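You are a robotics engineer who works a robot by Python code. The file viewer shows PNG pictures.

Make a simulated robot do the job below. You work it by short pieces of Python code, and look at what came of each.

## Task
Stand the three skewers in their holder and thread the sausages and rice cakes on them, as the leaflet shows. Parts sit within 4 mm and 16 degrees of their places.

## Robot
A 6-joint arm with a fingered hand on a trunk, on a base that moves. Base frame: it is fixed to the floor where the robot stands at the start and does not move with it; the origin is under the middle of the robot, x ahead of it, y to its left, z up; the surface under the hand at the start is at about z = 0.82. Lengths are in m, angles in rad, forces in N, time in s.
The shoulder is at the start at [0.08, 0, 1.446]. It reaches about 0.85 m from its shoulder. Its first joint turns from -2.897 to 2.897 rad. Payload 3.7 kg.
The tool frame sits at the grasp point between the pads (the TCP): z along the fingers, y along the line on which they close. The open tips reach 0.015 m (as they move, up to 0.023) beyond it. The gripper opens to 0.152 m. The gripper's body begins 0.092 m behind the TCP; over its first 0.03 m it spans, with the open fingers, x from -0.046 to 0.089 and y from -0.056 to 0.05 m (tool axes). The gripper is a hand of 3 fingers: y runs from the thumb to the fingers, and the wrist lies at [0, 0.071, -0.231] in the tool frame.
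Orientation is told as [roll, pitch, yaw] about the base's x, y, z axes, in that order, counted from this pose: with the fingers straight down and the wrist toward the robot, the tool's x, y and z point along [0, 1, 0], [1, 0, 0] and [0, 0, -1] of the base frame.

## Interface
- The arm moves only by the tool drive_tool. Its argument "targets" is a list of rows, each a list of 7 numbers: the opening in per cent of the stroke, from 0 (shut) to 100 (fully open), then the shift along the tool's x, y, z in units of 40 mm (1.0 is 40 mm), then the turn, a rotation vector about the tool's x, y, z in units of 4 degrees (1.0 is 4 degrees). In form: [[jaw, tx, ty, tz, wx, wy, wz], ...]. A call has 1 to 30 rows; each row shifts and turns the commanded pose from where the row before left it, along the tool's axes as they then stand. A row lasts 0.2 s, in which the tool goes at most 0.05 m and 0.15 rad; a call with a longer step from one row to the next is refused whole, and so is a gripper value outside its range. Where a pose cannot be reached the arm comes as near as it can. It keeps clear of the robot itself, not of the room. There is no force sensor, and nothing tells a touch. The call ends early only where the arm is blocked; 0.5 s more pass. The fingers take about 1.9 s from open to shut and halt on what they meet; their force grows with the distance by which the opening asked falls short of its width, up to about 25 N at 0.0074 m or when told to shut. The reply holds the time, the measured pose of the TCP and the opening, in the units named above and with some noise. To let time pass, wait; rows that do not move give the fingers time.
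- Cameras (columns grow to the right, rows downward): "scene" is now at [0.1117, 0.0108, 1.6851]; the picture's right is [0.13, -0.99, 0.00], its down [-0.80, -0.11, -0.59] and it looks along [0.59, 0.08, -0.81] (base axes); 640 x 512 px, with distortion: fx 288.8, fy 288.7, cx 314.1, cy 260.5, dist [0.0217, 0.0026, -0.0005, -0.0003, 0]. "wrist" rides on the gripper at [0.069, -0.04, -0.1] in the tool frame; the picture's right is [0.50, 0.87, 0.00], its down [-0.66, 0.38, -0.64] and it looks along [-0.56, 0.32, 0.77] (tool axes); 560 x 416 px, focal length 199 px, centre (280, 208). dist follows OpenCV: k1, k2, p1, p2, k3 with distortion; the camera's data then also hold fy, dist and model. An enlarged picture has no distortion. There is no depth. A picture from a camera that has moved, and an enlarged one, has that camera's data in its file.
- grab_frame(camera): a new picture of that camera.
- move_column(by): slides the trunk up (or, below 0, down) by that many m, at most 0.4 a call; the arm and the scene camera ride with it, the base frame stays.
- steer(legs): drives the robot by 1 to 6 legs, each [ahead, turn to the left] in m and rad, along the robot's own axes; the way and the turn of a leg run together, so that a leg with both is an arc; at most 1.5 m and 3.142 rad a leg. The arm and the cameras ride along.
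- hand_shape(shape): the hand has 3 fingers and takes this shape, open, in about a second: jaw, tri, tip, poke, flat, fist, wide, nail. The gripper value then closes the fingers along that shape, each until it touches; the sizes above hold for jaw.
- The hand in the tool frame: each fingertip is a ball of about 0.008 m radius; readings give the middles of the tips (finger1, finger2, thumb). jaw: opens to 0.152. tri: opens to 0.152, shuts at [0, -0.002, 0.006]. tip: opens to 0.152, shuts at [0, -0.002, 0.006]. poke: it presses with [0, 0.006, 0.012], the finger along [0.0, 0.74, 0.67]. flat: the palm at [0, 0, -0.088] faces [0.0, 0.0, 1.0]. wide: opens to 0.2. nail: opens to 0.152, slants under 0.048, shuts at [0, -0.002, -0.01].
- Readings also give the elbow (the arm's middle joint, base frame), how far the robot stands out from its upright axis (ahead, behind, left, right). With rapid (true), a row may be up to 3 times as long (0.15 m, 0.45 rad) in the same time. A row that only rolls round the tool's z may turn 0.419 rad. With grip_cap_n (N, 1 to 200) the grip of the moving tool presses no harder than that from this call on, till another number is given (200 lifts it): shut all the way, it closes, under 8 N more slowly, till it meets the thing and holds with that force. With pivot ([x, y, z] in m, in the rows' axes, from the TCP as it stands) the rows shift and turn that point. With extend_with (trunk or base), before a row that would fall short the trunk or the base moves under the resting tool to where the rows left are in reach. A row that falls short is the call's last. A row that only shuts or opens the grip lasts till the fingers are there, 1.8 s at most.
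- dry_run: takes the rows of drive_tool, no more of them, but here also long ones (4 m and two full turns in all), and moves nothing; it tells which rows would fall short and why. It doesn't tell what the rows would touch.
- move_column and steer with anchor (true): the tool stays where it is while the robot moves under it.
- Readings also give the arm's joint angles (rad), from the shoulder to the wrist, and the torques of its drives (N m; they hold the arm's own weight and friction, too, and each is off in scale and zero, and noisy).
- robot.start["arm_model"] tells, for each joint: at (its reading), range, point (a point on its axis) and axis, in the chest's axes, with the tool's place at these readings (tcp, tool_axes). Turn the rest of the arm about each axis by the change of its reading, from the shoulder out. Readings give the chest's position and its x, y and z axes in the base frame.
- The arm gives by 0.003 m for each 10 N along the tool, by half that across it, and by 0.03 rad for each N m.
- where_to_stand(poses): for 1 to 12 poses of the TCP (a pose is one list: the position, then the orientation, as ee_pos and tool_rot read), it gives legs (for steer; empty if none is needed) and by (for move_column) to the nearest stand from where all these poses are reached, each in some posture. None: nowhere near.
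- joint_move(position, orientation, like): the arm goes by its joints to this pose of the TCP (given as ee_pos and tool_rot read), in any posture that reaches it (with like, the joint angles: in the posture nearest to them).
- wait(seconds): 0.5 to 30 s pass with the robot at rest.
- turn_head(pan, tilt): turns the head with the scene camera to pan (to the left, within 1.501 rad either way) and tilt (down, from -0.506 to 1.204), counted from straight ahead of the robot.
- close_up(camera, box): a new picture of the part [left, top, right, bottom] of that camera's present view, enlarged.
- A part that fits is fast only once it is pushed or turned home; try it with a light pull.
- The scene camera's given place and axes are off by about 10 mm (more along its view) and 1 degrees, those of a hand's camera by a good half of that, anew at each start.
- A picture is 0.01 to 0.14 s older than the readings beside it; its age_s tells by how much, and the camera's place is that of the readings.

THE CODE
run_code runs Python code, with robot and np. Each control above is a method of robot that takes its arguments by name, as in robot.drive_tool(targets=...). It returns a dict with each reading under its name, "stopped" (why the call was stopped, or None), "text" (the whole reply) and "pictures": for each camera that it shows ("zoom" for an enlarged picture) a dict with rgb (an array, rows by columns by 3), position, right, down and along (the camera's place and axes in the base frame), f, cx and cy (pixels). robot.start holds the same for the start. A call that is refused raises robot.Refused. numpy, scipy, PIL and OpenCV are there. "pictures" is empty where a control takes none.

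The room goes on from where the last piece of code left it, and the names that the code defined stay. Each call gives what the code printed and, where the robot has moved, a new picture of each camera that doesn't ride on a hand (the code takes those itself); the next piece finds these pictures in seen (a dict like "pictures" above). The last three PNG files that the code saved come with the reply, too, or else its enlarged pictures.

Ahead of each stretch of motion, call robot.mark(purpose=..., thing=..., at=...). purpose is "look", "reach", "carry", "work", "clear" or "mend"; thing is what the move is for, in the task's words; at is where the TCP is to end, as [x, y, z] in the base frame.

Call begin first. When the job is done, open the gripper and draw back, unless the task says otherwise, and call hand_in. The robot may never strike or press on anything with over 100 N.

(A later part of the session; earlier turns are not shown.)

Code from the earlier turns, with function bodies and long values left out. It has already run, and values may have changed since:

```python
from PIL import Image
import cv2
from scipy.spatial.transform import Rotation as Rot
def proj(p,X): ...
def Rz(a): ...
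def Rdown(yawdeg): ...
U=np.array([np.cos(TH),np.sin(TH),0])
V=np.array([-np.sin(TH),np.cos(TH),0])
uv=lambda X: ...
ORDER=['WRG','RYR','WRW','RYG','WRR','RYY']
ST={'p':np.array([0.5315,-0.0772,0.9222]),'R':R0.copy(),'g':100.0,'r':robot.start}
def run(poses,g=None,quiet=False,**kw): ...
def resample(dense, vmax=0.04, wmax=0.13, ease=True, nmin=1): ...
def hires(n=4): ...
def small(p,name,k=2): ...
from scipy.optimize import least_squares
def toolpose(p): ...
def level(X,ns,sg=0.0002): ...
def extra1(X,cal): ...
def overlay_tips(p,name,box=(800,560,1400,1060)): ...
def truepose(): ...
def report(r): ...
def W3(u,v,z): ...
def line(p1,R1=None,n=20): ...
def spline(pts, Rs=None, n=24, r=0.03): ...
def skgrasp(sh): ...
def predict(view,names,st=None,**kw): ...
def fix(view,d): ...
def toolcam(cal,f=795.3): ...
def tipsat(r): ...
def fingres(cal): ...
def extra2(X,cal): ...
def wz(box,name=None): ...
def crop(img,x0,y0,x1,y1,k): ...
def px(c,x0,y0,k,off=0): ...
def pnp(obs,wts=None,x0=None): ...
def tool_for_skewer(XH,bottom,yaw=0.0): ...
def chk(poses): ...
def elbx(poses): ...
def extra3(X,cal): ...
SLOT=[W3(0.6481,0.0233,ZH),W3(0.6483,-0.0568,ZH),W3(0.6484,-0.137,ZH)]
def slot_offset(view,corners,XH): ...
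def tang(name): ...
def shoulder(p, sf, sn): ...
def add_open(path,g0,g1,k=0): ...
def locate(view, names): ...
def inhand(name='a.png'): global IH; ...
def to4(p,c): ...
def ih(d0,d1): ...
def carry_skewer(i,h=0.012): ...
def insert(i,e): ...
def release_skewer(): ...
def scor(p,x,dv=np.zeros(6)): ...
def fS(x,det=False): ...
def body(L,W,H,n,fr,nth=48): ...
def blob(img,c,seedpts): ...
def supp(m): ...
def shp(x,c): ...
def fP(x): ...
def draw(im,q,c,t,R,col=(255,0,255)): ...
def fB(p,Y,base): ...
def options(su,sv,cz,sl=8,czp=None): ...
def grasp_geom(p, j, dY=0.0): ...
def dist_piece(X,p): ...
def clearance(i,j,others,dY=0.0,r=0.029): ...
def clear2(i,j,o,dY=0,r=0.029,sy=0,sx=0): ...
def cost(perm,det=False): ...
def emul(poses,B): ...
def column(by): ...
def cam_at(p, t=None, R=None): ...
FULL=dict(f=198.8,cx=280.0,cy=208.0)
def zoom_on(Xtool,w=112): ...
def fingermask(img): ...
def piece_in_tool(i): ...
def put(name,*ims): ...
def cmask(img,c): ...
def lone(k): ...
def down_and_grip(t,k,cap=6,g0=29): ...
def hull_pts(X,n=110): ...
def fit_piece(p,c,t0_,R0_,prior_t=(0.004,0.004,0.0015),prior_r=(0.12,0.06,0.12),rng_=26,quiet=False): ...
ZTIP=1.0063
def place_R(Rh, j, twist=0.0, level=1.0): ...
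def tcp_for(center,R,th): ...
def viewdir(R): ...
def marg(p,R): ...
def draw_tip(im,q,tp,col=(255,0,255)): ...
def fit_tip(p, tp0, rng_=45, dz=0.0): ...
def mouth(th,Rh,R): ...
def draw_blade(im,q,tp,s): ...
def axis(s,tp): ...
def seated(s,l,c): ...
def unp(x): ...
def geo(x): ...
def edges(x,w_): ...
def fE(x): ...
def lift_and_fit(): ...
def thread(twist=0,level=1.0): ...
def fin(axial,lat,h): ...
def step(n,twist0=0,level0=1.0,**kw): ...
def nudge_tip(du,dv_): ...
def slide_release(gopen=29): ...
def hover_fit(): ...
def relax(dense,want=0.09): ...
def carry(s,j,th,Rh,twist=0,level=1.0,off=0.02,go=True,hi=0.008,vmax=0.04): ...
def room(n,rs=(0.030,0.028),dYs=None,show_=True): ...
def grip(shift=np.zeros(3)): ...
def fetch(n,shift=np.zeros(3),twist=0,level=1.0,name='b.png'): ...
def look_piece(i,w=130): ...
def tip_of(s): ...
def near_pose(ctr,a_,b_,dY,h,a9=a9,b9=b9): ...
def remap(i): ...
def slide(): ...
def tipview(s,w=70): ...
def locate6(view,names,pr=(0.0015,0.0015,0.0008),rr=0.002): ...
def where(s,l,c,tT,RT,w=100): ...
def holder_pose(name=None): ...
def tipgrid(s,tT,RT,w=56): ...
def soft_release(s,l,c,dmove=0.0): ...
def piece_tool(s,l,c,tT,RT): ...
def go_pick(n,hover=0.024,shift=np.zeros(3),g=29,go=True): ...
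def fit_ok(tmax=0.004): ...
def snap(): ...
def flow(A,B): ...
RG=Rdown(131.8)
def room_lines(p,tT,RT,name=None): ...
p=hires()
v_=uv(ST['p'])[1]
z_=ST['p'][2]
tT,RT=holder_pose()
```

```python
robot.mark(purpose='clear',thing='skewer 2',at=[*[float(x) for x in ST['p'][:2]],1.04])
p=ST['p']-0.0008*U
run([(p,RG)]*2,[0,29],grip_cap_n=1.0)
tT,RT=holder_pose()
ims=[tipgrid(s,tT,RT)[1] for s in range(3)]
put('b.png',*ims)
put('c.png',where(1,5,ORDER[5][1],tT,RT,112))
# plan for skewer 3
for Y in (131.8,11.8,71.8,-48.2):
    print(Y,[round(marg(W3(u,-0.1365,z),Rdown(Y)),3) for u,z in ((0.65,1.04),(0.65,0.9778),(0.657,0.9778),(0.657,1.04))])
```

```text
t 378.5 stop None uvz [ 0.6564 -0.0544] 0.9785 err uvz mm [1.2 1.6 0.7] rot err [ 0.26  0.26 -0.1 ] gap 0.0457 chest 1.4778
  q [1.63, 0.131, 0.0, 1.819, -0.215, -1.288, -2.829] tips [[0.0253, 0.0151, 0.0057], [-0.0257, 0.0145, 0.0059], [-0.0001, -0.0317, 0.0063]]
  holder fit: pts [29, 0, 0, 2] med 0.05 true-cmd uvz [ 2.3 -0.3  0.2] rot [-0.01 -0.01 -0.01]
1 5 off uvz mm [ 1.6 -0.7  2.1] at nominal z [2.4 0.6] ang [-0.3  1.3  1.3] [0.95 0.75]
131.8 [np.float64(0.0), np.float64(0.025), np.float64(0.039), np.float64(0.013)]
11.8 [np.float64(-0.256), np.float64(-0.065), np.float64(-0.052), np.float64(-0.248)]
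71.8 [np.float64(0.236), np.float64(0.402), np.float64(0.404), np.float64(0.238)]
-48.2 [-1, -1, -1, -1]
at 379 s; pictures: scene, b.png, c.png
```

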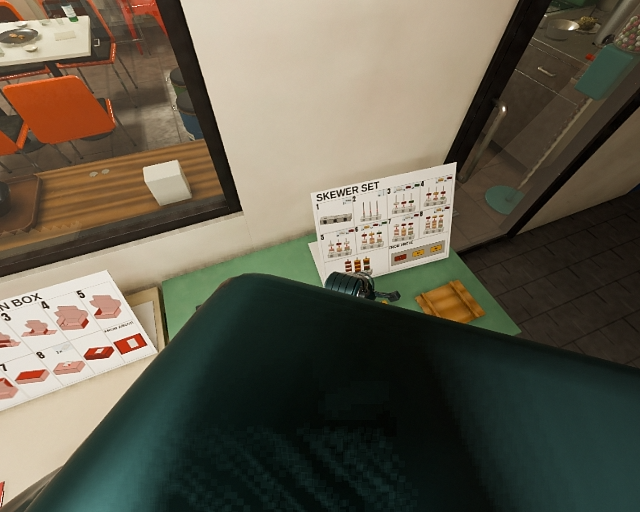

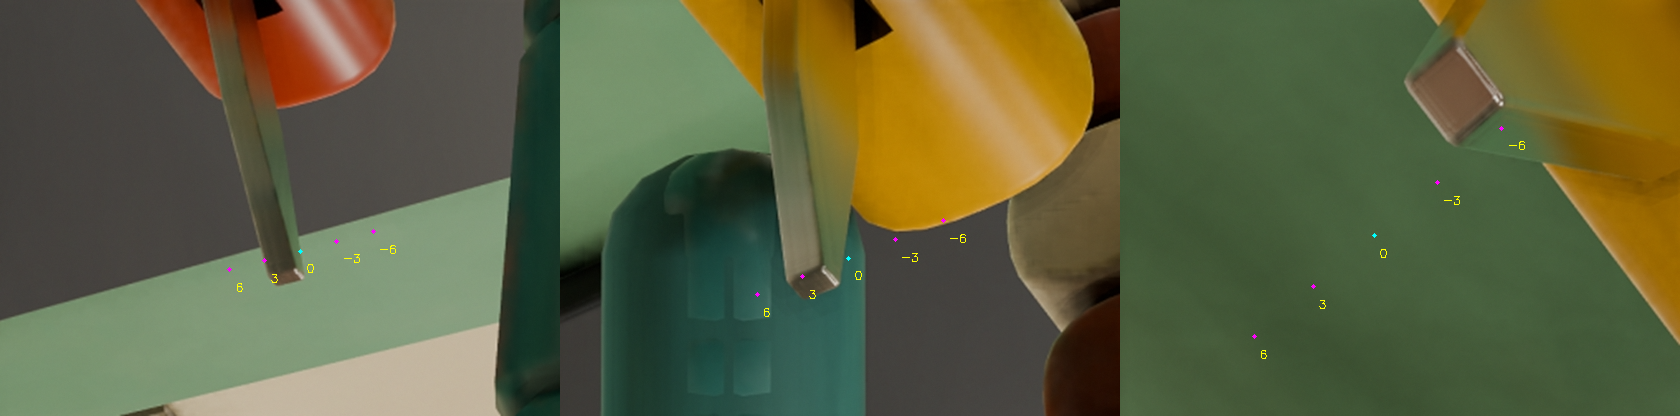

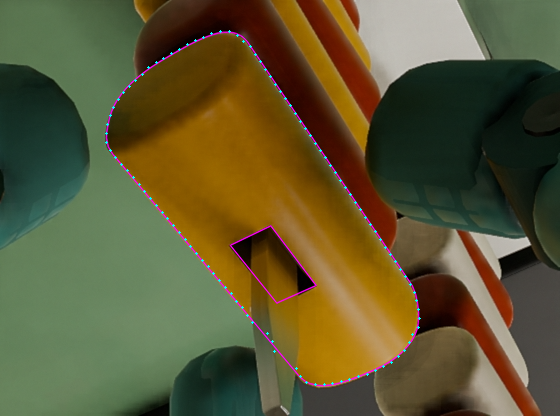

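```python
R3=Rdown(116.8)
ft=np.array([[0.0262,0.0151,0.006],[-0.0262,0.0151,0.006],[0,-0.0303,0.006]])
off=ft@R3.T
print([np.r_[uv(o),o[2]].round(4) for o in off])
part=np.array([0.6484-0.0039,-0.1368])
o0=uv(off[0])
tcp_true=np.array([part[0]-0.0095-0.008-0.0035-o0[0],part[1]-o0[1]])
print('tcp true',tcp_true)
def clear(tc,pu):
    out=[]
    for o in off:
        d=tc+uv(o)-np.array([pu,part[1]]);dd=np.maximum(np.abs(d)-[0.0095,0.0245],0);out.append(np.linalg.norm(dd)-0.008)
    return np.round(np.array(out)*1000,1)
print(clear(tcp_true,part[0]),clear(tcp_true+[0.0092,0],part[0]+0.0057),clear(tcp_true+[0.0092,0],part[0]+0.008))
print({k:globals()[k] for k in ('DIM','LEN','HL','RAD') if k in globals()})
```

```text
[array([-0.0292,  0.0077, -0.006 ]), array([ 0.0213,  0.0214, -0.006 ]), array([ 0.0079, -0.0292, -0.006 ])]
tcp true [ 0.6527 -0.1445]
[ 3.5 12.1  6.1] [-0.  15.6  8.1] [ 2.3 13.3  6.7]
{}
at 379 s; pictures: none, as the robot has not moved
```

```python
u0,v0=uv(ST['p'])
pe=W3(0.6505,-0.1445,0.9778)
pts=[ST['p'],W3(u0,v0,1.010),W3(u0-0.001,v0-0.012,1.036),W3(0.6515,-0.1325,1.036),W3(0.6505,-0.1445,1.010),pe]
dense=spline(pts,[RG,RG,Rdown(130),Rdown(118.5),R3,R3],r=0.016)
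path=resample(dense,vmax=0.02)
print(len(path),min(marg(p,R) for p,R in path))
for p,R in path: print(np.r_[uv(p),p[2]].round(4))
robot.mark(purpose='mend',thing='skewer 3',at=[float(x) for x in pe])
run(path,29,grip_cap_n=200)
tT,RT=holder_pose()
ims=[tipgrid(s,tT,RT)[1] for s in range(3)]
put('b.png',*ims)
put('c.png',where(2,5,ORDER[5][2],tT,RT,112),where(1,5,ORDER[5][1],tT,RT,100))
ftn=np.array(ST['r']['fingertips']);print([np.r_[uv(tT+RT@f_),(tT+RT@f_)[2]].round(4) for f_ in ftn])
```

```text
11 0.14574816224716614
[ 0.6552 -0.056   0.987 ]
[ 0.6552 -0.0563  1.0054]
[ 0.6547 -0.0619  1.0229]
[ 0.654  -0.074   1.0355]
[ 0.6532 -0.0924  1.036 ]
[ 0.6524 -0.1108  1.036 ]
[ 0.6516 -0.1291  1.0348]
[ 0.6509 -0.1397  1.0204]
[ 0.6505 -0.1444  1.0027]
[ 0.6505 -0.1445  0.9843]
[ 0.6505 -0.1445  0.9778]
t 381.1 stop None uvz [ 0.6515 -0.1436] 0.9768 err uvz mm [ 1.   0.9 -1. ] rot err [0.   0.3  0.03] gap 0.0459 chest 1.4778
  q [1.761, 0.321, 0.0, 1.545, -0.305, -1.237, -2.683] tips [[0.0253, 0.0151, 0.0057], [-0.0267, 0.0145, 0.0061], [-0.0001, -0.0317, 0.0063]]
  holder fit: pts [25, 7, 0, 0] med 0.01 true-cmd uvz [ 3.   1.3 -0.5] rot [ 0.   -0.   -0.01]
2 5 off uvz mm [-4.4  1.2  0.9] at nominal z [-4.   1.7] ang [ 0.6 -2.2  0.1] [0.8  0.68]
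1 5 off uvz mm [2.4 1.9 1.3] at nominal z [3.1 3.6] ang [ 0.9 -0.8  1.4] [0.79 0.86]
[array([ 0.6251, -0.1352,  0.9717]), array([ 0.6755, -0.1222,  0.9712]), array([ 0.6619, -0.1737,  0.971 ])]
at 381 s; pictures: scene, b.png, c.png
```

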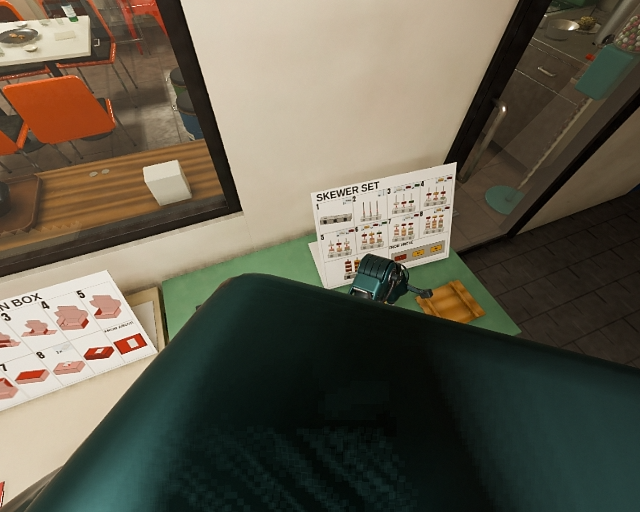

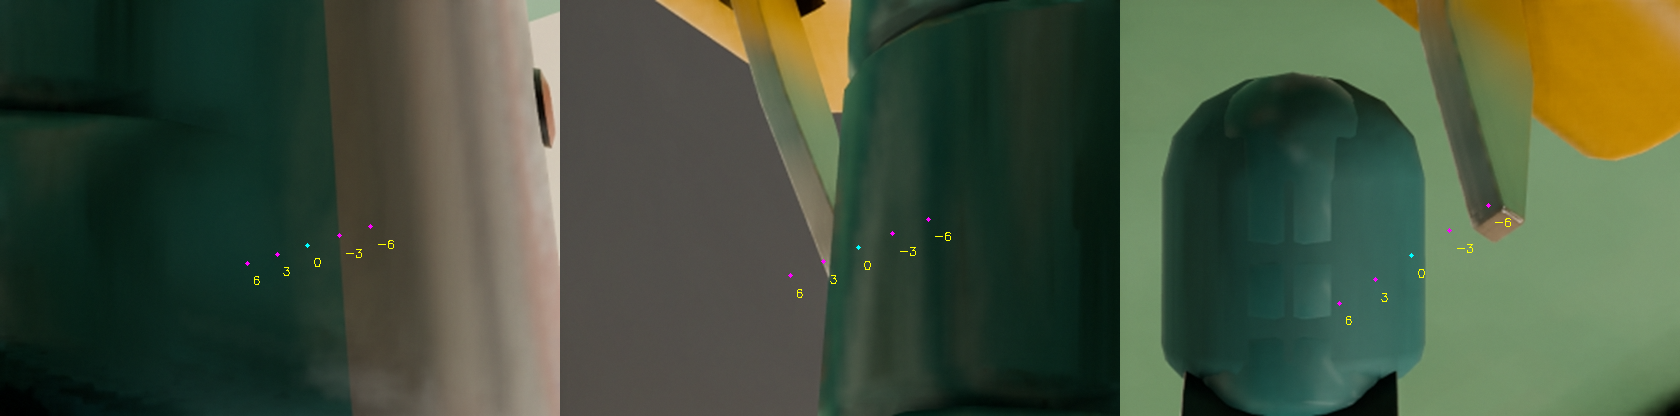

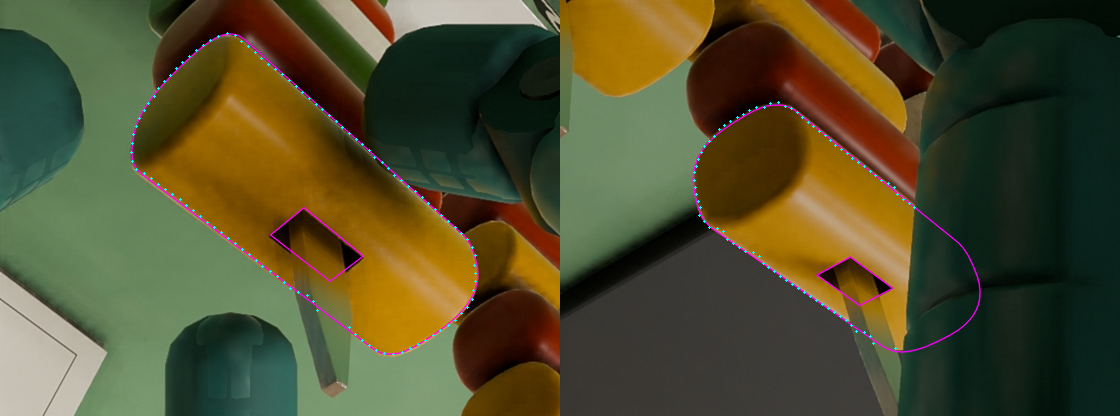

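```python
p0=ST['p'].copy()
run([(p0+U*0.0066*a,R3) for a in (0.15,0.38,0.62,0.85,1.0)],29)
tT,RT=holder_pose()
put('b.png',tipgrid(2,tT,RT)[1],where(2,5,ORDER[5][2],tT,RT,112))
```

```text
t 382.4 stop None uvz [ 0.6592 -0.1441] 0.9772 err uvz mm [ 2.1  0.4 -0.6] rot err [-0.08  0.2  -0.01] gap 0.0459 chest 1.4778
  q [1.751, 0.333, 0.0, 1.525, -0.312, -1.232, -2.67] tips [[0.0253, 0.0151, 0.0057], [-0.0267, 0.0145, 0.0061], [-0.0001, -0.0317, 0.0063]]
  holder fit: pts [21, 8, 0, 0] med 0.01 true-cmd uvz [ 2.   0.9 -0.3] rot [ 0. -0. -0.]
2 5 off uvz mm [-0.1  1.1  2. ] at nominal z [0.8 2.3] ang [0.  0.6 0.1] [0.83 0.75]
at 382 s; pictures: scene, b.png
```

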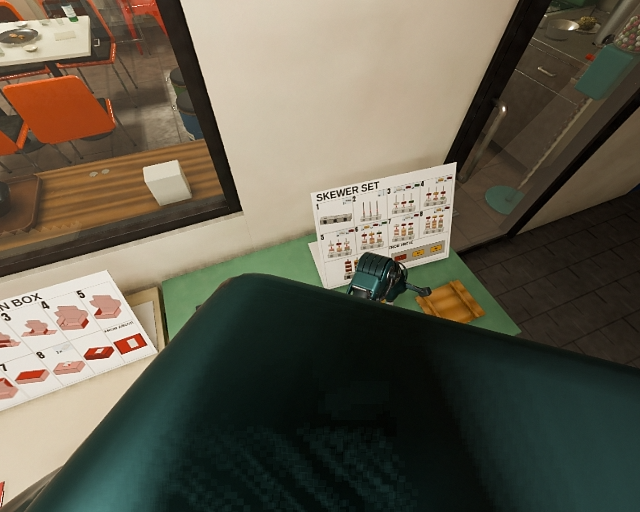

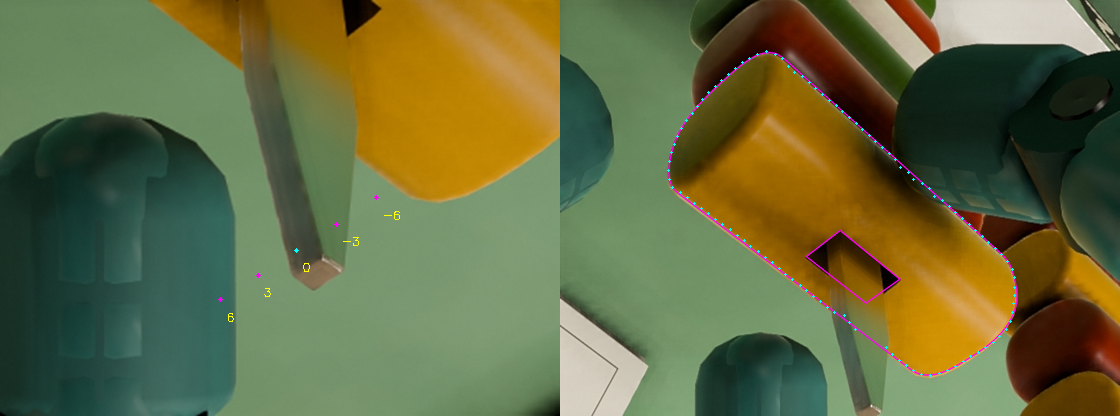

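```python
p0=ST['p'].copy()
run([(p0+U*0.0023*a,R3) for a in (0.5,1.0)],29)
tT,RT=holder_pose()
put('b.png',tipgrid(2,tT,RT)[1],where(2,5,ORDER[5][2],tT,RT,112))
```

```text
t 383.2 stop None uvz [ 0.661  -0.1441] 0.9781 err uvz mm [1.6 0.4 0.3] rot err [0.05 0.2  0.02] gap 0.0459 chest 1.4778
  q [1.747, 0.339, 0.0, 1.52, -0.314, -1.232, -2.667] tips [[0.0253, 0.0151, 0.0057], [-0.0267, 0.0145, 0.0061], [-0.0001, -0.0317, 0.0063]]
  holder fit: pts [22, 7, 0, 0] med 0.01 true-cmd uvz [2.1 0.4 0.2] rot [ 0. -0. -0.]
2 5 off uvz mm [2.2 1.  1.6] at nominal z [3. 2.] ang [-0.1  1.4 -0.1] [0.86 0.68]
at 383 s; pictures: scene, b.png
```

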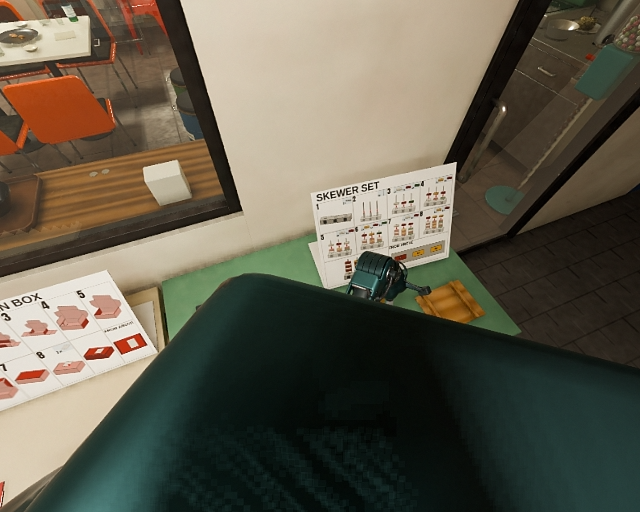

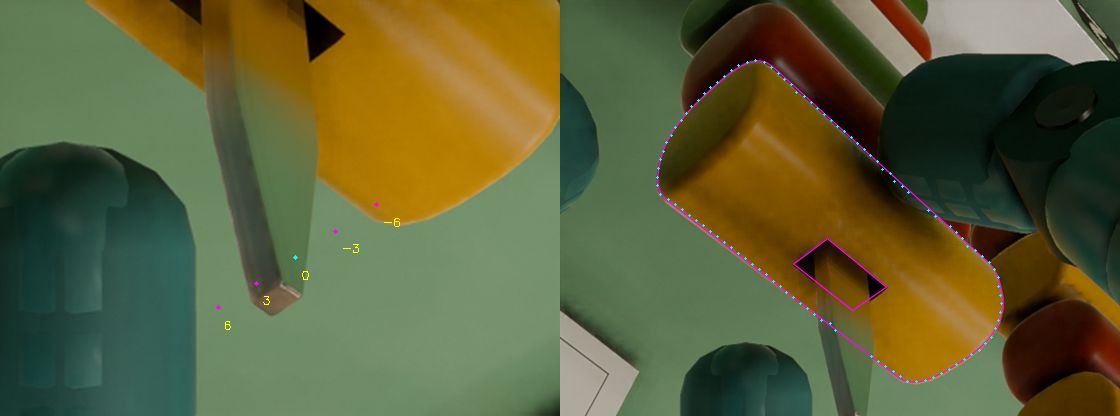

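```python
p0=ST['p'].copy()
robot.mark(purpose='clear',thing='skewer 3',at=[float(x) for x in W3(0.53,-0.10,1.06)])
run([(p0-U*0.0048*a,R3) for a in (0.2,0.6,1.0)],29)
tT,RT=holder_pose()
put('b.png',tipgrid(2,tT,RT)[1],where(2,5,ORDER[5][2],tT,RT,112))
for Y in (116.8,105,90):
    print(Y,[round(float(marg(W3(0.6546,-0.1445,z),Rdown(Y))),3) for z in (1.0,1.02,1.04,1.05)])
```

```text
t 384.3 stop None uvz [ 0.656  -0.1454] 0.9787 err uvz mm [ 1.4 -0.9  0.9] rot err [-0.    0.15 -0.04] gap 0.0459 chest 1.4778
  q [1.756, 0.328, 0.0, 1.534, -0.309, -1.234, -2.677] tips [[0.0253, 0.0151, 0.0057], [-0.0267, 0.0145, 0.0061], [-0.0001, -0.0317, 0.0063]]
  holder fit: pts [24, 7, 0, 0] med 0.0 true-cmd uvz [1.8 0.6 0.5] rot [ 0. -0. -0.]
2 5 off uvz mm [-2.5  1.   2.1] at nominal z [-1.4  2.3] ang [ 0.4 -0.9  0. ] [0.79 0.71]
116.8 [0.304, 0.283, 0.263, 0.253]
105 [0.519, 0.49, 0.462, 0.448]
90 [0.514, 0.456, 0.399, 0.371]
at 384 s; pictures: scene, b.png
```

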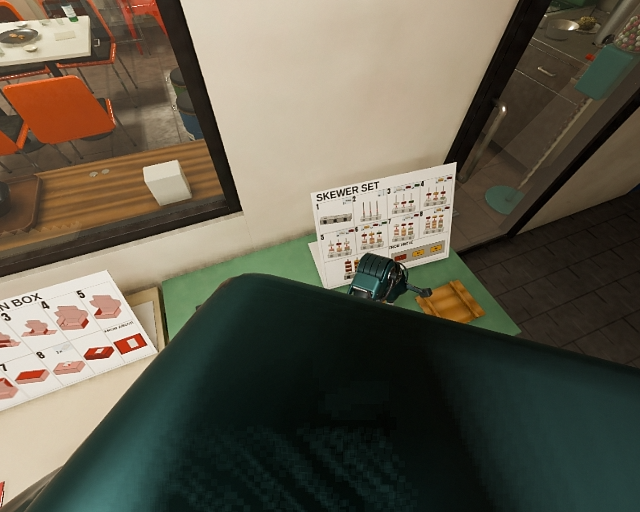

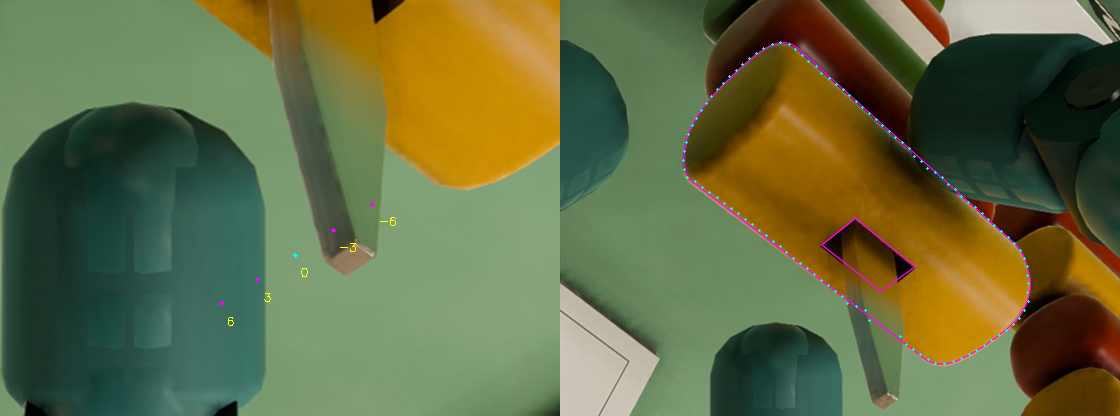

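```python
p0=ST['p'].copy()
run([(p0-U*0.0034*a,R3) for a in (0.45,1.0)],29)
tT,RT=holder_pose()
put('b.png',tipgrid(2,tT,RT)[1],where(2,5,ORDER[5][2],tT,RT,112))
ftn=np.array(ST['r']['fingertips']);print([np.r_[uv(tT+RT@f_),(tT+RT@f_)[2]].round(4) for f_ in ftn])
```

```text
t 385.2 stop None uvz [ 0.6531 -0.1444] 0.9764 err uvz mm [ 1.9  0.1 -1.4] rot err [0.04 0.13 0.02] gap 0.0459 chest 1.4778
  q [1.765, 0.321, 0.0, 1.543, -0.304, -1.234, -2.686] tips [[0.0253, 0.0151, 0.0057], [-0.0267, 0.0145, 0.0061], [-0.0001, -0.0317, 0.0063]]
  holder fit: pts [23, 7, 0, 0] med 0.01 true-cmd uvz [ 2.2 -0.1 -0.7] rot [ 0. -0. -0.]
2 5 off uvz mm [-3.8  1.   1.3] at nominal z [-3.2  1.8] ang [ 0.3 -0.9  0. ] [0.84 0.79]
[array([ 0.625 , -0.1366,  0.9714]), array([ 0.6753, -0.1236,  0.971 ]), array([ 0.6618, -0.1751,  0.9708])]
at 385 s; pictures: scene, b.png
```

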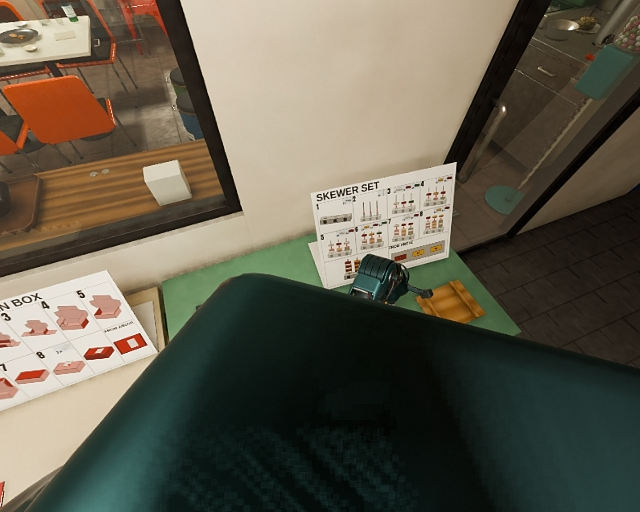

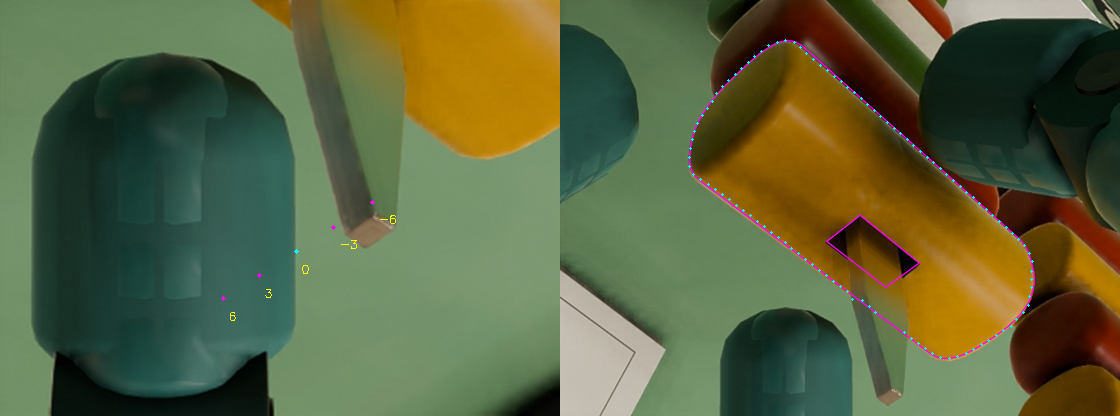

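```python
p0=ST['p'].copy()
robot.mark(purpose='mend',thing='skewer 3',at=[float(x) for x in p0+U*0.0098])
run([(p0+U*0.0098*a,R3) for a in (0.15,0.4,0.65,0.87,1.0)],29)
tT,RT=holder_pose()
put('b.png',tipgrid(2,tT,RT)[1],where(2,5,ORDER[5][2],tT,RT,112))
```

```text
t 386.3 stop None uvz [ 0.6616 -0.1453] 0.9763 err uvz mm [ 0.6 -0.8 -1.5] rot err [-0.08  0.18  0.05] gap 0.0459 chest 1.4778
  q [1.745, 0.342, 0.0, 1.511, -0.316, -1.229, -2.663] tips [[0.0253, 0.0151, 0.0057], [-0.0267, 0.0145, 0.0061], [-0.0001, -0.0317, 0.0063]]
  holder fit: pts [18, 8, 0, 0] med 0.01 true-cmd uvz [ 1.5  0.1 -0.7] rot [ 0.   -0.   -0.01]
2 5 off uvz mm [3.1 1.3 1.4] at nominal z [3.8 2.1] ang [-0.3  1.9 -0. ] [0.93 0.71]
at 386 s; pictures: scene, b.png
```

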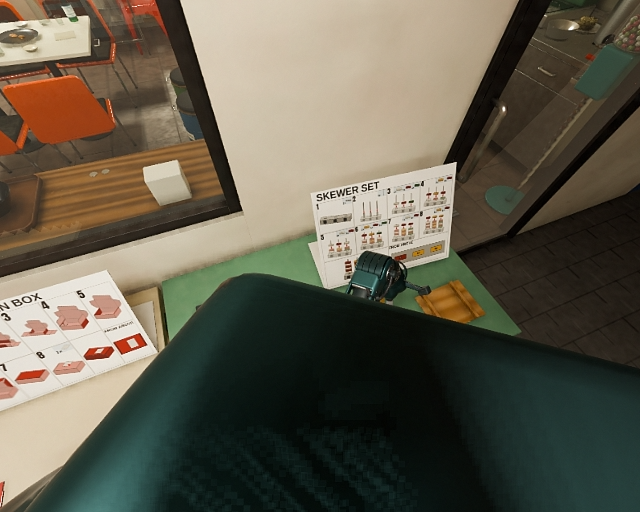

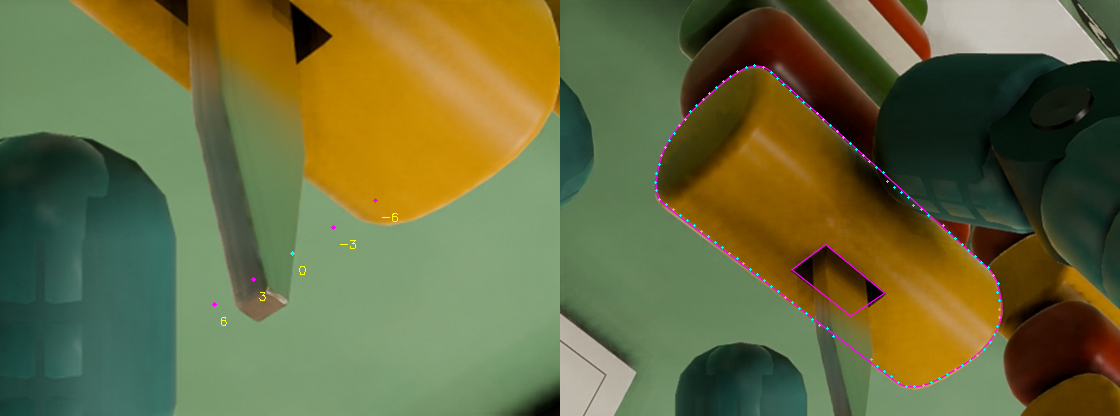

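```python
p0=ST['p'].copy()
run([(p0+U*0.0012,R3)]*2,29,quiet=True)
tT,RT=holder_pose()
ia=tipgrid(2,tT,RT)[1]
p0=ST['p'].copy()
robot.mark(purpose='clear',thing='skewer 3',at=[float(x) for x in W3(0.53,-0.10,1.06)])
run([(p0-U*0.0105*a,R3) for a in (0.12,0.34,0.58,0.82,1.0)],29)
tT,RT=holder_pose()
put('b.png',ia,tipgrid(2,tT,RT)[1],where(2,5,ORDER[5][2],tT,RT,112))
```

```text
holder fit: pts [20, 10, 0, 0] med 0.0 true-cmd uvz [1.6 0.4 0. ] rot [ 0.   -0.   -0.01]
t 388.0 stop None uvz [ 0.6532 -0.1439] 0.977 err uvz mm [ 1.5  0.6 -0.8] rot err [ 0.05  0.1  -0.07] gap 0.0459 chest 1.4778
  q [1.763, 0.325, 0.0, 1.541, -0.304, -1.236, -2.684] tips [[0.0253, 0.0151, 0.0057], [-0.0267, 0.0145, 0.0061], [-0.0001, -0.0317, 0.0063]]
  holder fit: pts [25, 7, 0, 0] med 0.01 true-cmd uvz [ 2.1 -0.1 -0.4] rot [-0. -0. -0.]
2 5 off uvz mm [4.5 1.3 0.7] at nominal z [4.9 1.7] ang [-0.2  2.  -0.6] [0.87 0.79]
at 388 s; pictures: scene, b.png
```

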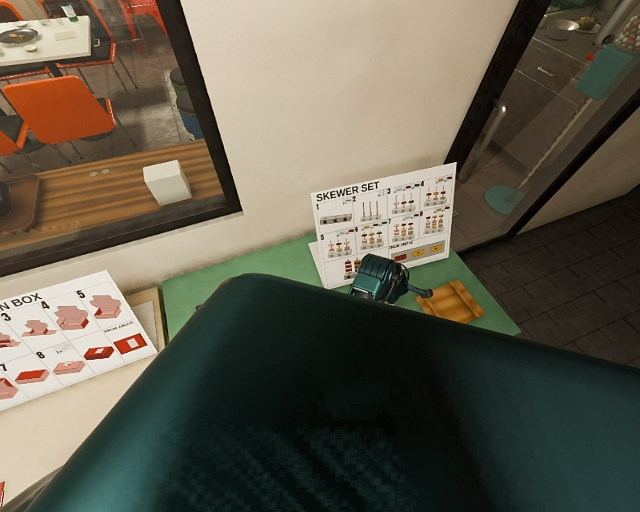

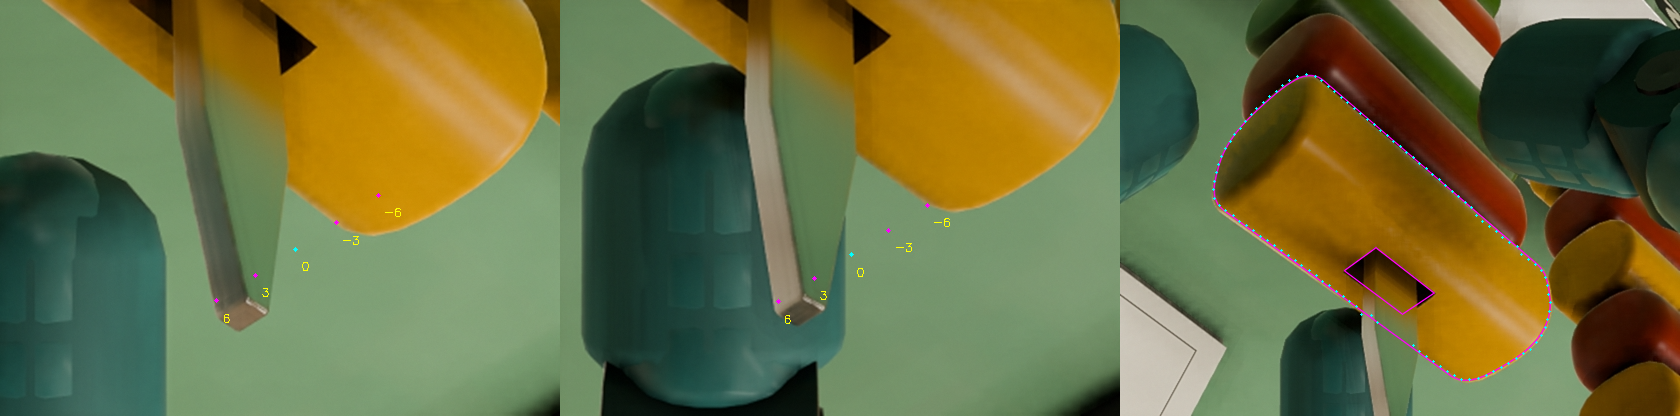

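```python
p0=ST['p'].copy()
path=[(p0+U*a+V*b,R3) for a,b in ((-0.0012,-0.003),(-0.0034,-0.0075),(-0.0056,-0.009),(-0.0078,-0.009),(-0.0095,-0.009),(-0.0100,-0.009))]
print([round(float(marg(*q)),2) for q in path])
robot.mark(purpose='mend',thing='skewer 3',at=[float(x) for x in path[-1][0]])
run(path,29)
tT,RT=holder_pose()
put('b.png',tipgrid(2,tT,RT)[1],where(2,5,ORDER[5][2],tT,RT,112))
ftn=np.array(ST['r']['fingertips']);print([np.r_[uv(tT+RT@f_),(tT+RT@f_)[2]].round(4) for f_ in ftn])
```

```text
[0.32, 0.31, 0.3, 0.3, 0.29, 0.29]
t 389.3 stop None uvz [ 0.6437 -0.1535] 0.9763 err uvz mm [ 2.   0.  -1.5] rot err [-0.06  0.18 -0.04] gap 0.046 chest 1.4778
  q [1.794, 0.323, 0.0, 1.541, -0.284, -1.225, -2.714] tips [[0.0253, 0.0151, 0.0057], [-0.0267, 0.0145, 0.0061], [-0.0001, -0.0317, 0.0063]]
  holder fit: pts [21, 3, 0, 0] med 0.01 true-cmd uvz [ 2.1  1.1 -0.7] rot [ 0. -0. -0.]
2 5 off uvz mm [-1.4  1.4  1.4] at nominal z [-0.6  2.3] ang [ 0.2 -0.3 -0.4] [0.78 0.79]
[array([ 0.6155, -0.1445,  0.9715]), array([ 0.6658, -0.1314,  0.9709]), array([ 0.6522, -0.183 ,  0.9708])]
at 389 s; pictures: scene, b.png
```

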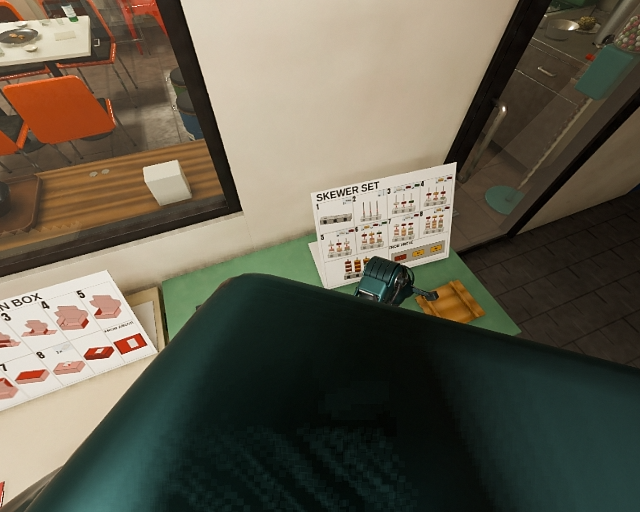

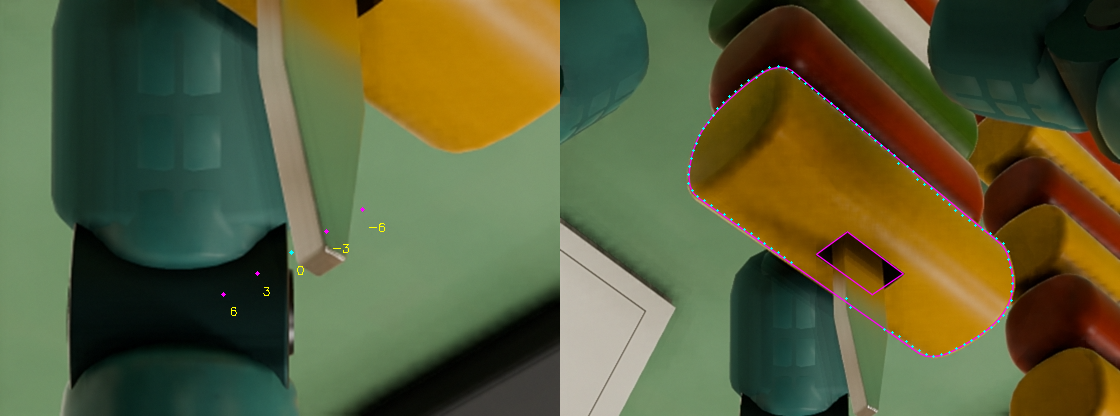

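```python
print(FULL['f'],FULL['cx'],FULL['cy'])
cands=[]
for u_ in (0.58,0.60,0.62):
  for v__ in (-0.12,-0.15,-0.18):
    for z__ in (1.06,1.08):
      for Y in (105,116.8,125):
        p=W3(u_,v__,z__);R=Rdown(Y);m=marg(p,R)
        if m<0.1: continue
        q=cam_at(FULL,p,R);px=[proj(q,np.r_[SLOT[s][:2],z])*2 for s in range(3) for z in (ZTIP,0.97)]
        free=all((335<x<700 and 20<y<500) or (20<x<1100 and 20<y<225) for x,y in px)
        if free: print(u_,v__,z__,Y,round(float(m),2),'cam',uv(q['position']).round(3),np.round(px[::2]).tolist())
```

```text
198.8 280.0 208.0
0.58 -0.12 1.08 105 0.29 cam [ 0.506 -0.164] [[667.0, 489.0], [574.0, 445.0], [456.0, 390.0]]
0.6 -0.12 1.06 105 0.35 cam [ 0.526 -0.164] [[695.0, 497.0], [595.0, 449.0], [465.0, 387.0]]
0.6 -0.12 1.08 105 0.31 cam [ 0.526 -0.164] [[687.0, 473.0], [592.0, 426.0], [472.0, 364.0]]
0.6 -0.12 1.08 116.8 0.15 cam [ 0.536 -0.178] [[645.0, 489.0], [566.0, 430.0], [459.0, 350.0]]
0.62 -0.12 1.06 116.8 0.2 cam [ 0.556 -0.178] [[676.0, 499.0], [593.0, 436.0], [476.0, 346.0]]
0.62 -0.12 1.08 116.8 0.19 cam [ 0.556 -0.178] [[669.0, 476.0], [591.0, 412.0], [483.0, 325.0]]
0.62 -0.15 1.08 116.8 0.16 cam [ 0.556 -0.208] [[693.0, 495.0], [623.0, 438.0], [527.0, 361.0]]
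at 389 s; pictures: none, as the robot has not moved
```

```python
u0,v0=uv(ST['p'])
pe=W3(0.60,-0.12,1.08);RE=Rdown(105)
pts=[ST['p'],W3(u0+0.0045,v0,0.984),W3(u0+0.0055,v0,1.005),W3(u0+0.0055,v0,1.045),pe]
dense=spline(pts,[R3,R3,R3,Rdown(115),RE],r=0.004)
first=[(W3(u0+0.003,v0,0.9785),R3),(W3(u0+0.0052,v0,0.986),R3),(W3(u0+0.0055,v0,1.002),R3)]
dense=spline([first[-1][0],W3(u0+0.0055,v0,1.055),pe],[R3,Rdown(114),RE],r=0.02)
rest=resample(dense,vmax=0.02)
path=first+rest
gs=[];g=29
for p,R in path:
    if p[2]>1.045: g=min(100,g+18)
    gs.append(g)
gs[-1]=100
path.append(path[-1]);gs.append(100)
for (p,R),g in zip(path,gs): print(np.r_[uv(p),p[2]].round(4),g,round(float(marg(p,R)),2))
robot.mark(purpose='clear',thing='skewer 3',at=[float(x) for x in pe])
run(path,gs)
tT,RT=holder_pose()
p=hires();x=room_lines(p,tT,RT);small(p,'a.png',2)
put('b.png',*[tipgrid(s,tT,RT)[1] for s in range(3)])
put('c.png',*[where(s,5,ORDER[5][s],tT,RT,80) for s in range(3)])
```

```text
[ 0.6447 -0.1535  0.9785] 29 0.3
[ 0.6469 -0.1535  0.986 ] 29 0.29
[ 0.6472 -0.1535  1.002 ] 29 0.28
[ 0.6436 -0.1535  0.9864] 29 0.29
[ 0.6467 -0.1535  1.0037] 29 0.28
[ 0.6472 -0.1535  1.0213] 29 0.28
[ 0.6472 -0.1535  1.0388] 29 0.27
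[ 0.6435 -0.1509  1.0553] 47 0.28
[ 0.6309 -0.142   1.0636] 65 0.29
[ 0.6178 -0.1326  1.0706] 83 0.31
[ 0.6046 -0.1233  1.0776] 100 0.32
[ 0.6  -0.12  1.08] 100 0.31
[ 0.6  -0.12  1.08] 100 0.31
t 392.4 stop None uvz [ 0.6041 -0.1205] 1.0788 err uvz mm [ 4.1 -0.5 -1.2] rot err [0.1  0.04 0.1 ] gap 0.1345 chest 1.4778
  q [1.791, 0.314, 0.0, 1.977, -0.391, -1.686, -2.683] tips [[0.0699, 0.0404, 0.006], [-0.071, 0.041, 0.0067], [0.0001, -0.0806, 0.005]]
  holder fit: pts [57, 7, 0, 7] med 0.01 true-cmd uvz [ 3.8 -0.4 -2.5] rot [-0.01 -0.01  0.01]
yaw 6.15 n [7, 44, 11] room frame rot about u,v,z deg [0.18 0.04 0.2 ] +- [0.04 0.05 0.05] fs 0.0 med 0.39
yaw 6.15 n [7, 44, 11] room frame rot about u,v,z deg [ 0.16 -0.06  0.18] +- [0.05 0.11 0.05] fs 0.0024 med 0.38
0 5 off uvz mm [ 4.2  4.4 -4.8] at nominal z [1.5 0.2] ang [ 0.2  1.2 -0.3] [0.97 0.79]
1 5 off uvz mm [ 3.9  1.3 -1.7] at nominal z [2.9 0.4] ang [-0.1  1.1  0.4] [0.98 0.93]
2 5 off uvz mm [ 1.4  1.5 -5.6] at nominal z [-1.8  0.8] ang [-0.9  0.4 -0.5] [0.98 0.61]
at 393 s; pictures: scene, a.png, b.png, c.png
```

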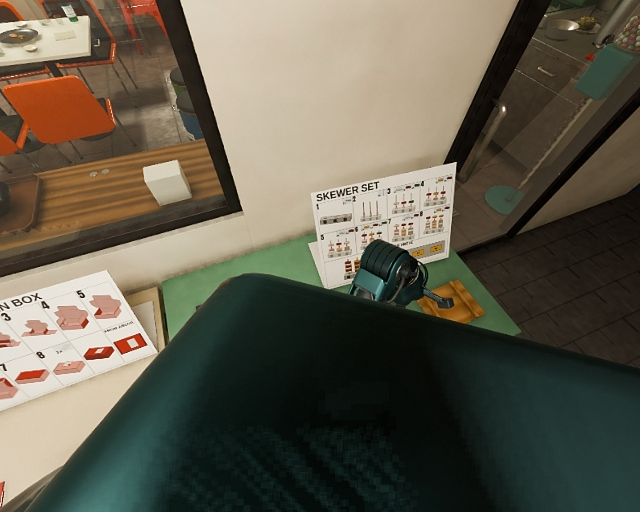

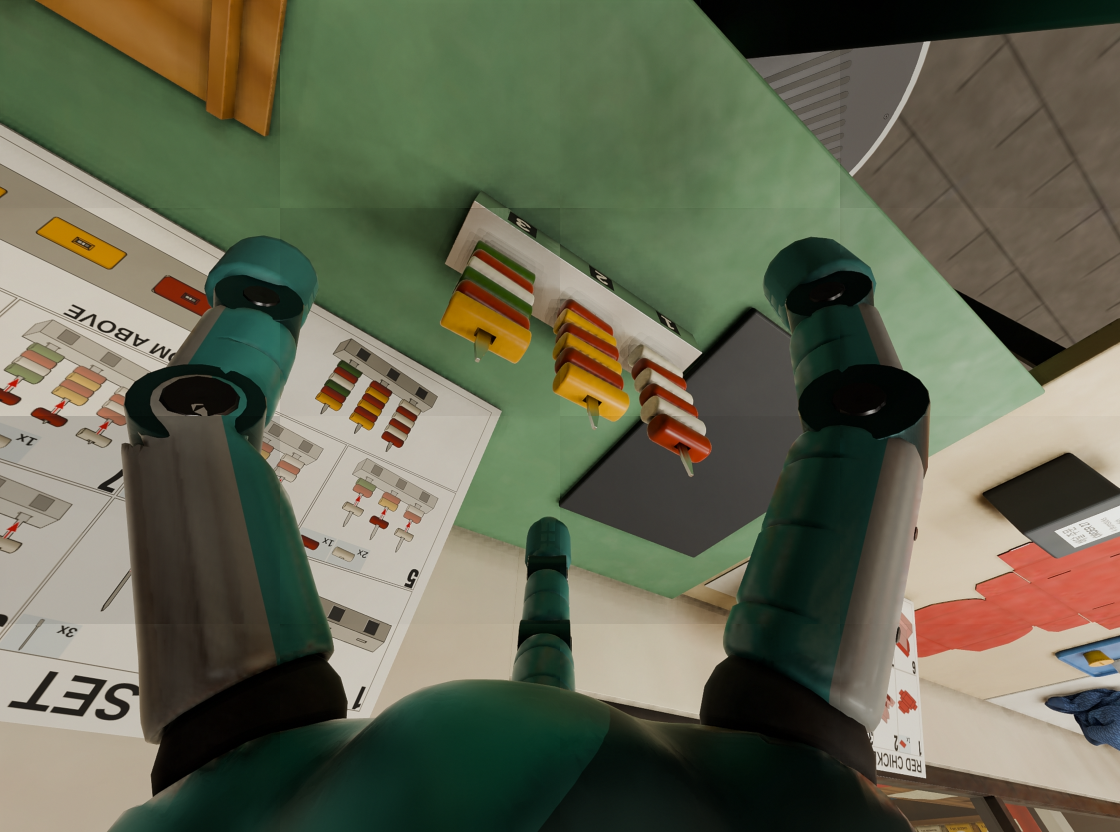

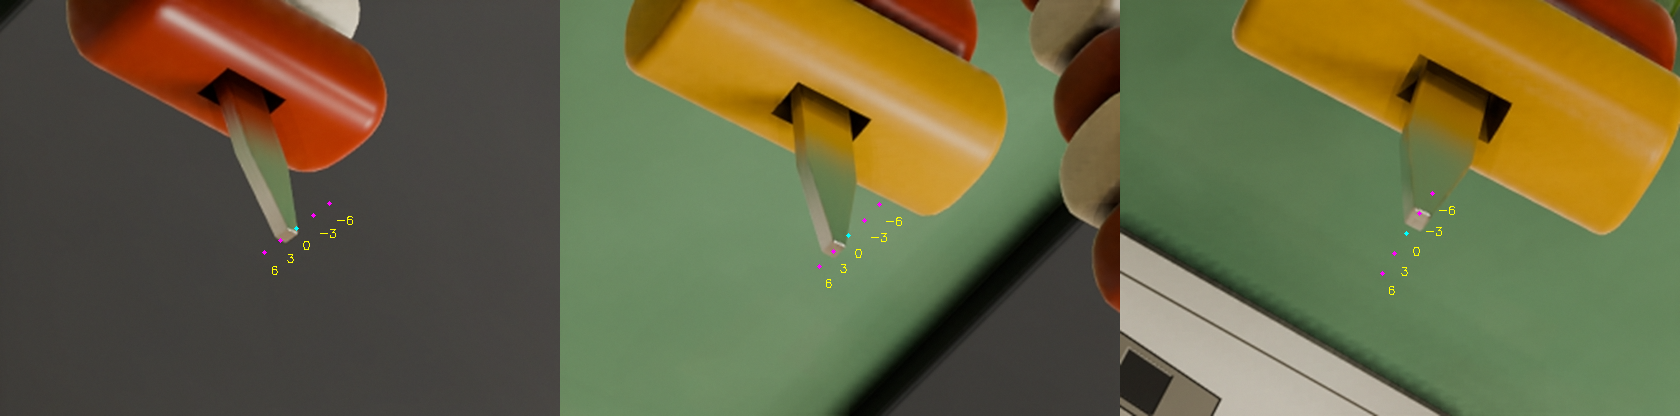

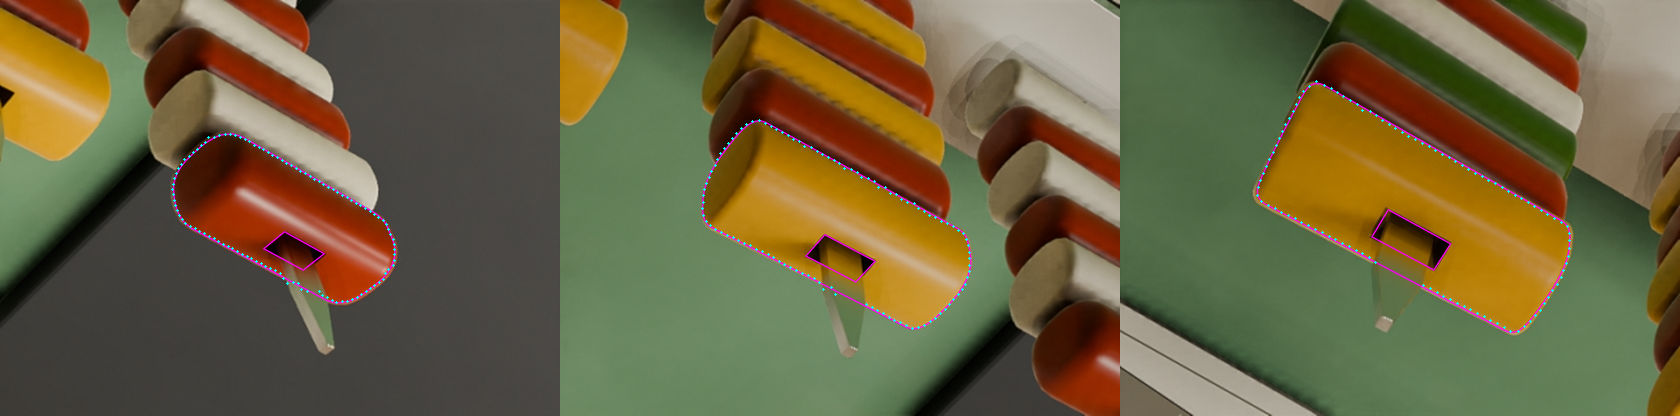

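```python
robot.wait(seconds=6)
put('b.png',*[tipgrid(s,tT,RT)[1] for s in range(3)])
put('c.png',*[where(s,5,ORDER[5][s],tT,RT,80) for s in range(3)])
z=wz([150,85,375,252]);Image.fromarray(cv2.resize(z['rgb'],None,fx=2,fy=2,interpolation=cv2.INTER_CUBIC)[::-1,::-1]).save('a.png')
```

```text
0 5 off uvz mm [ 4.1  4.5 -4.7] at nominal z [1.5 0.3] ang [ 0.2  1.3 -0.3] [0.97 0.79]
1 5 off uvz mm [ 4.   1.6 -2.1] at nominal z [2.8 0.5] ang [0.1 0.8 0.4] [0.96 0.89]
2 5 off uvz mm [ 1.3  1.6 -5.8] at nominal z [-1.9  0.9] ang [-1.3  0.3 -0.6] [1.   0.61]
at 399 s; pictures: scene, b.png, c.png, a.png
```

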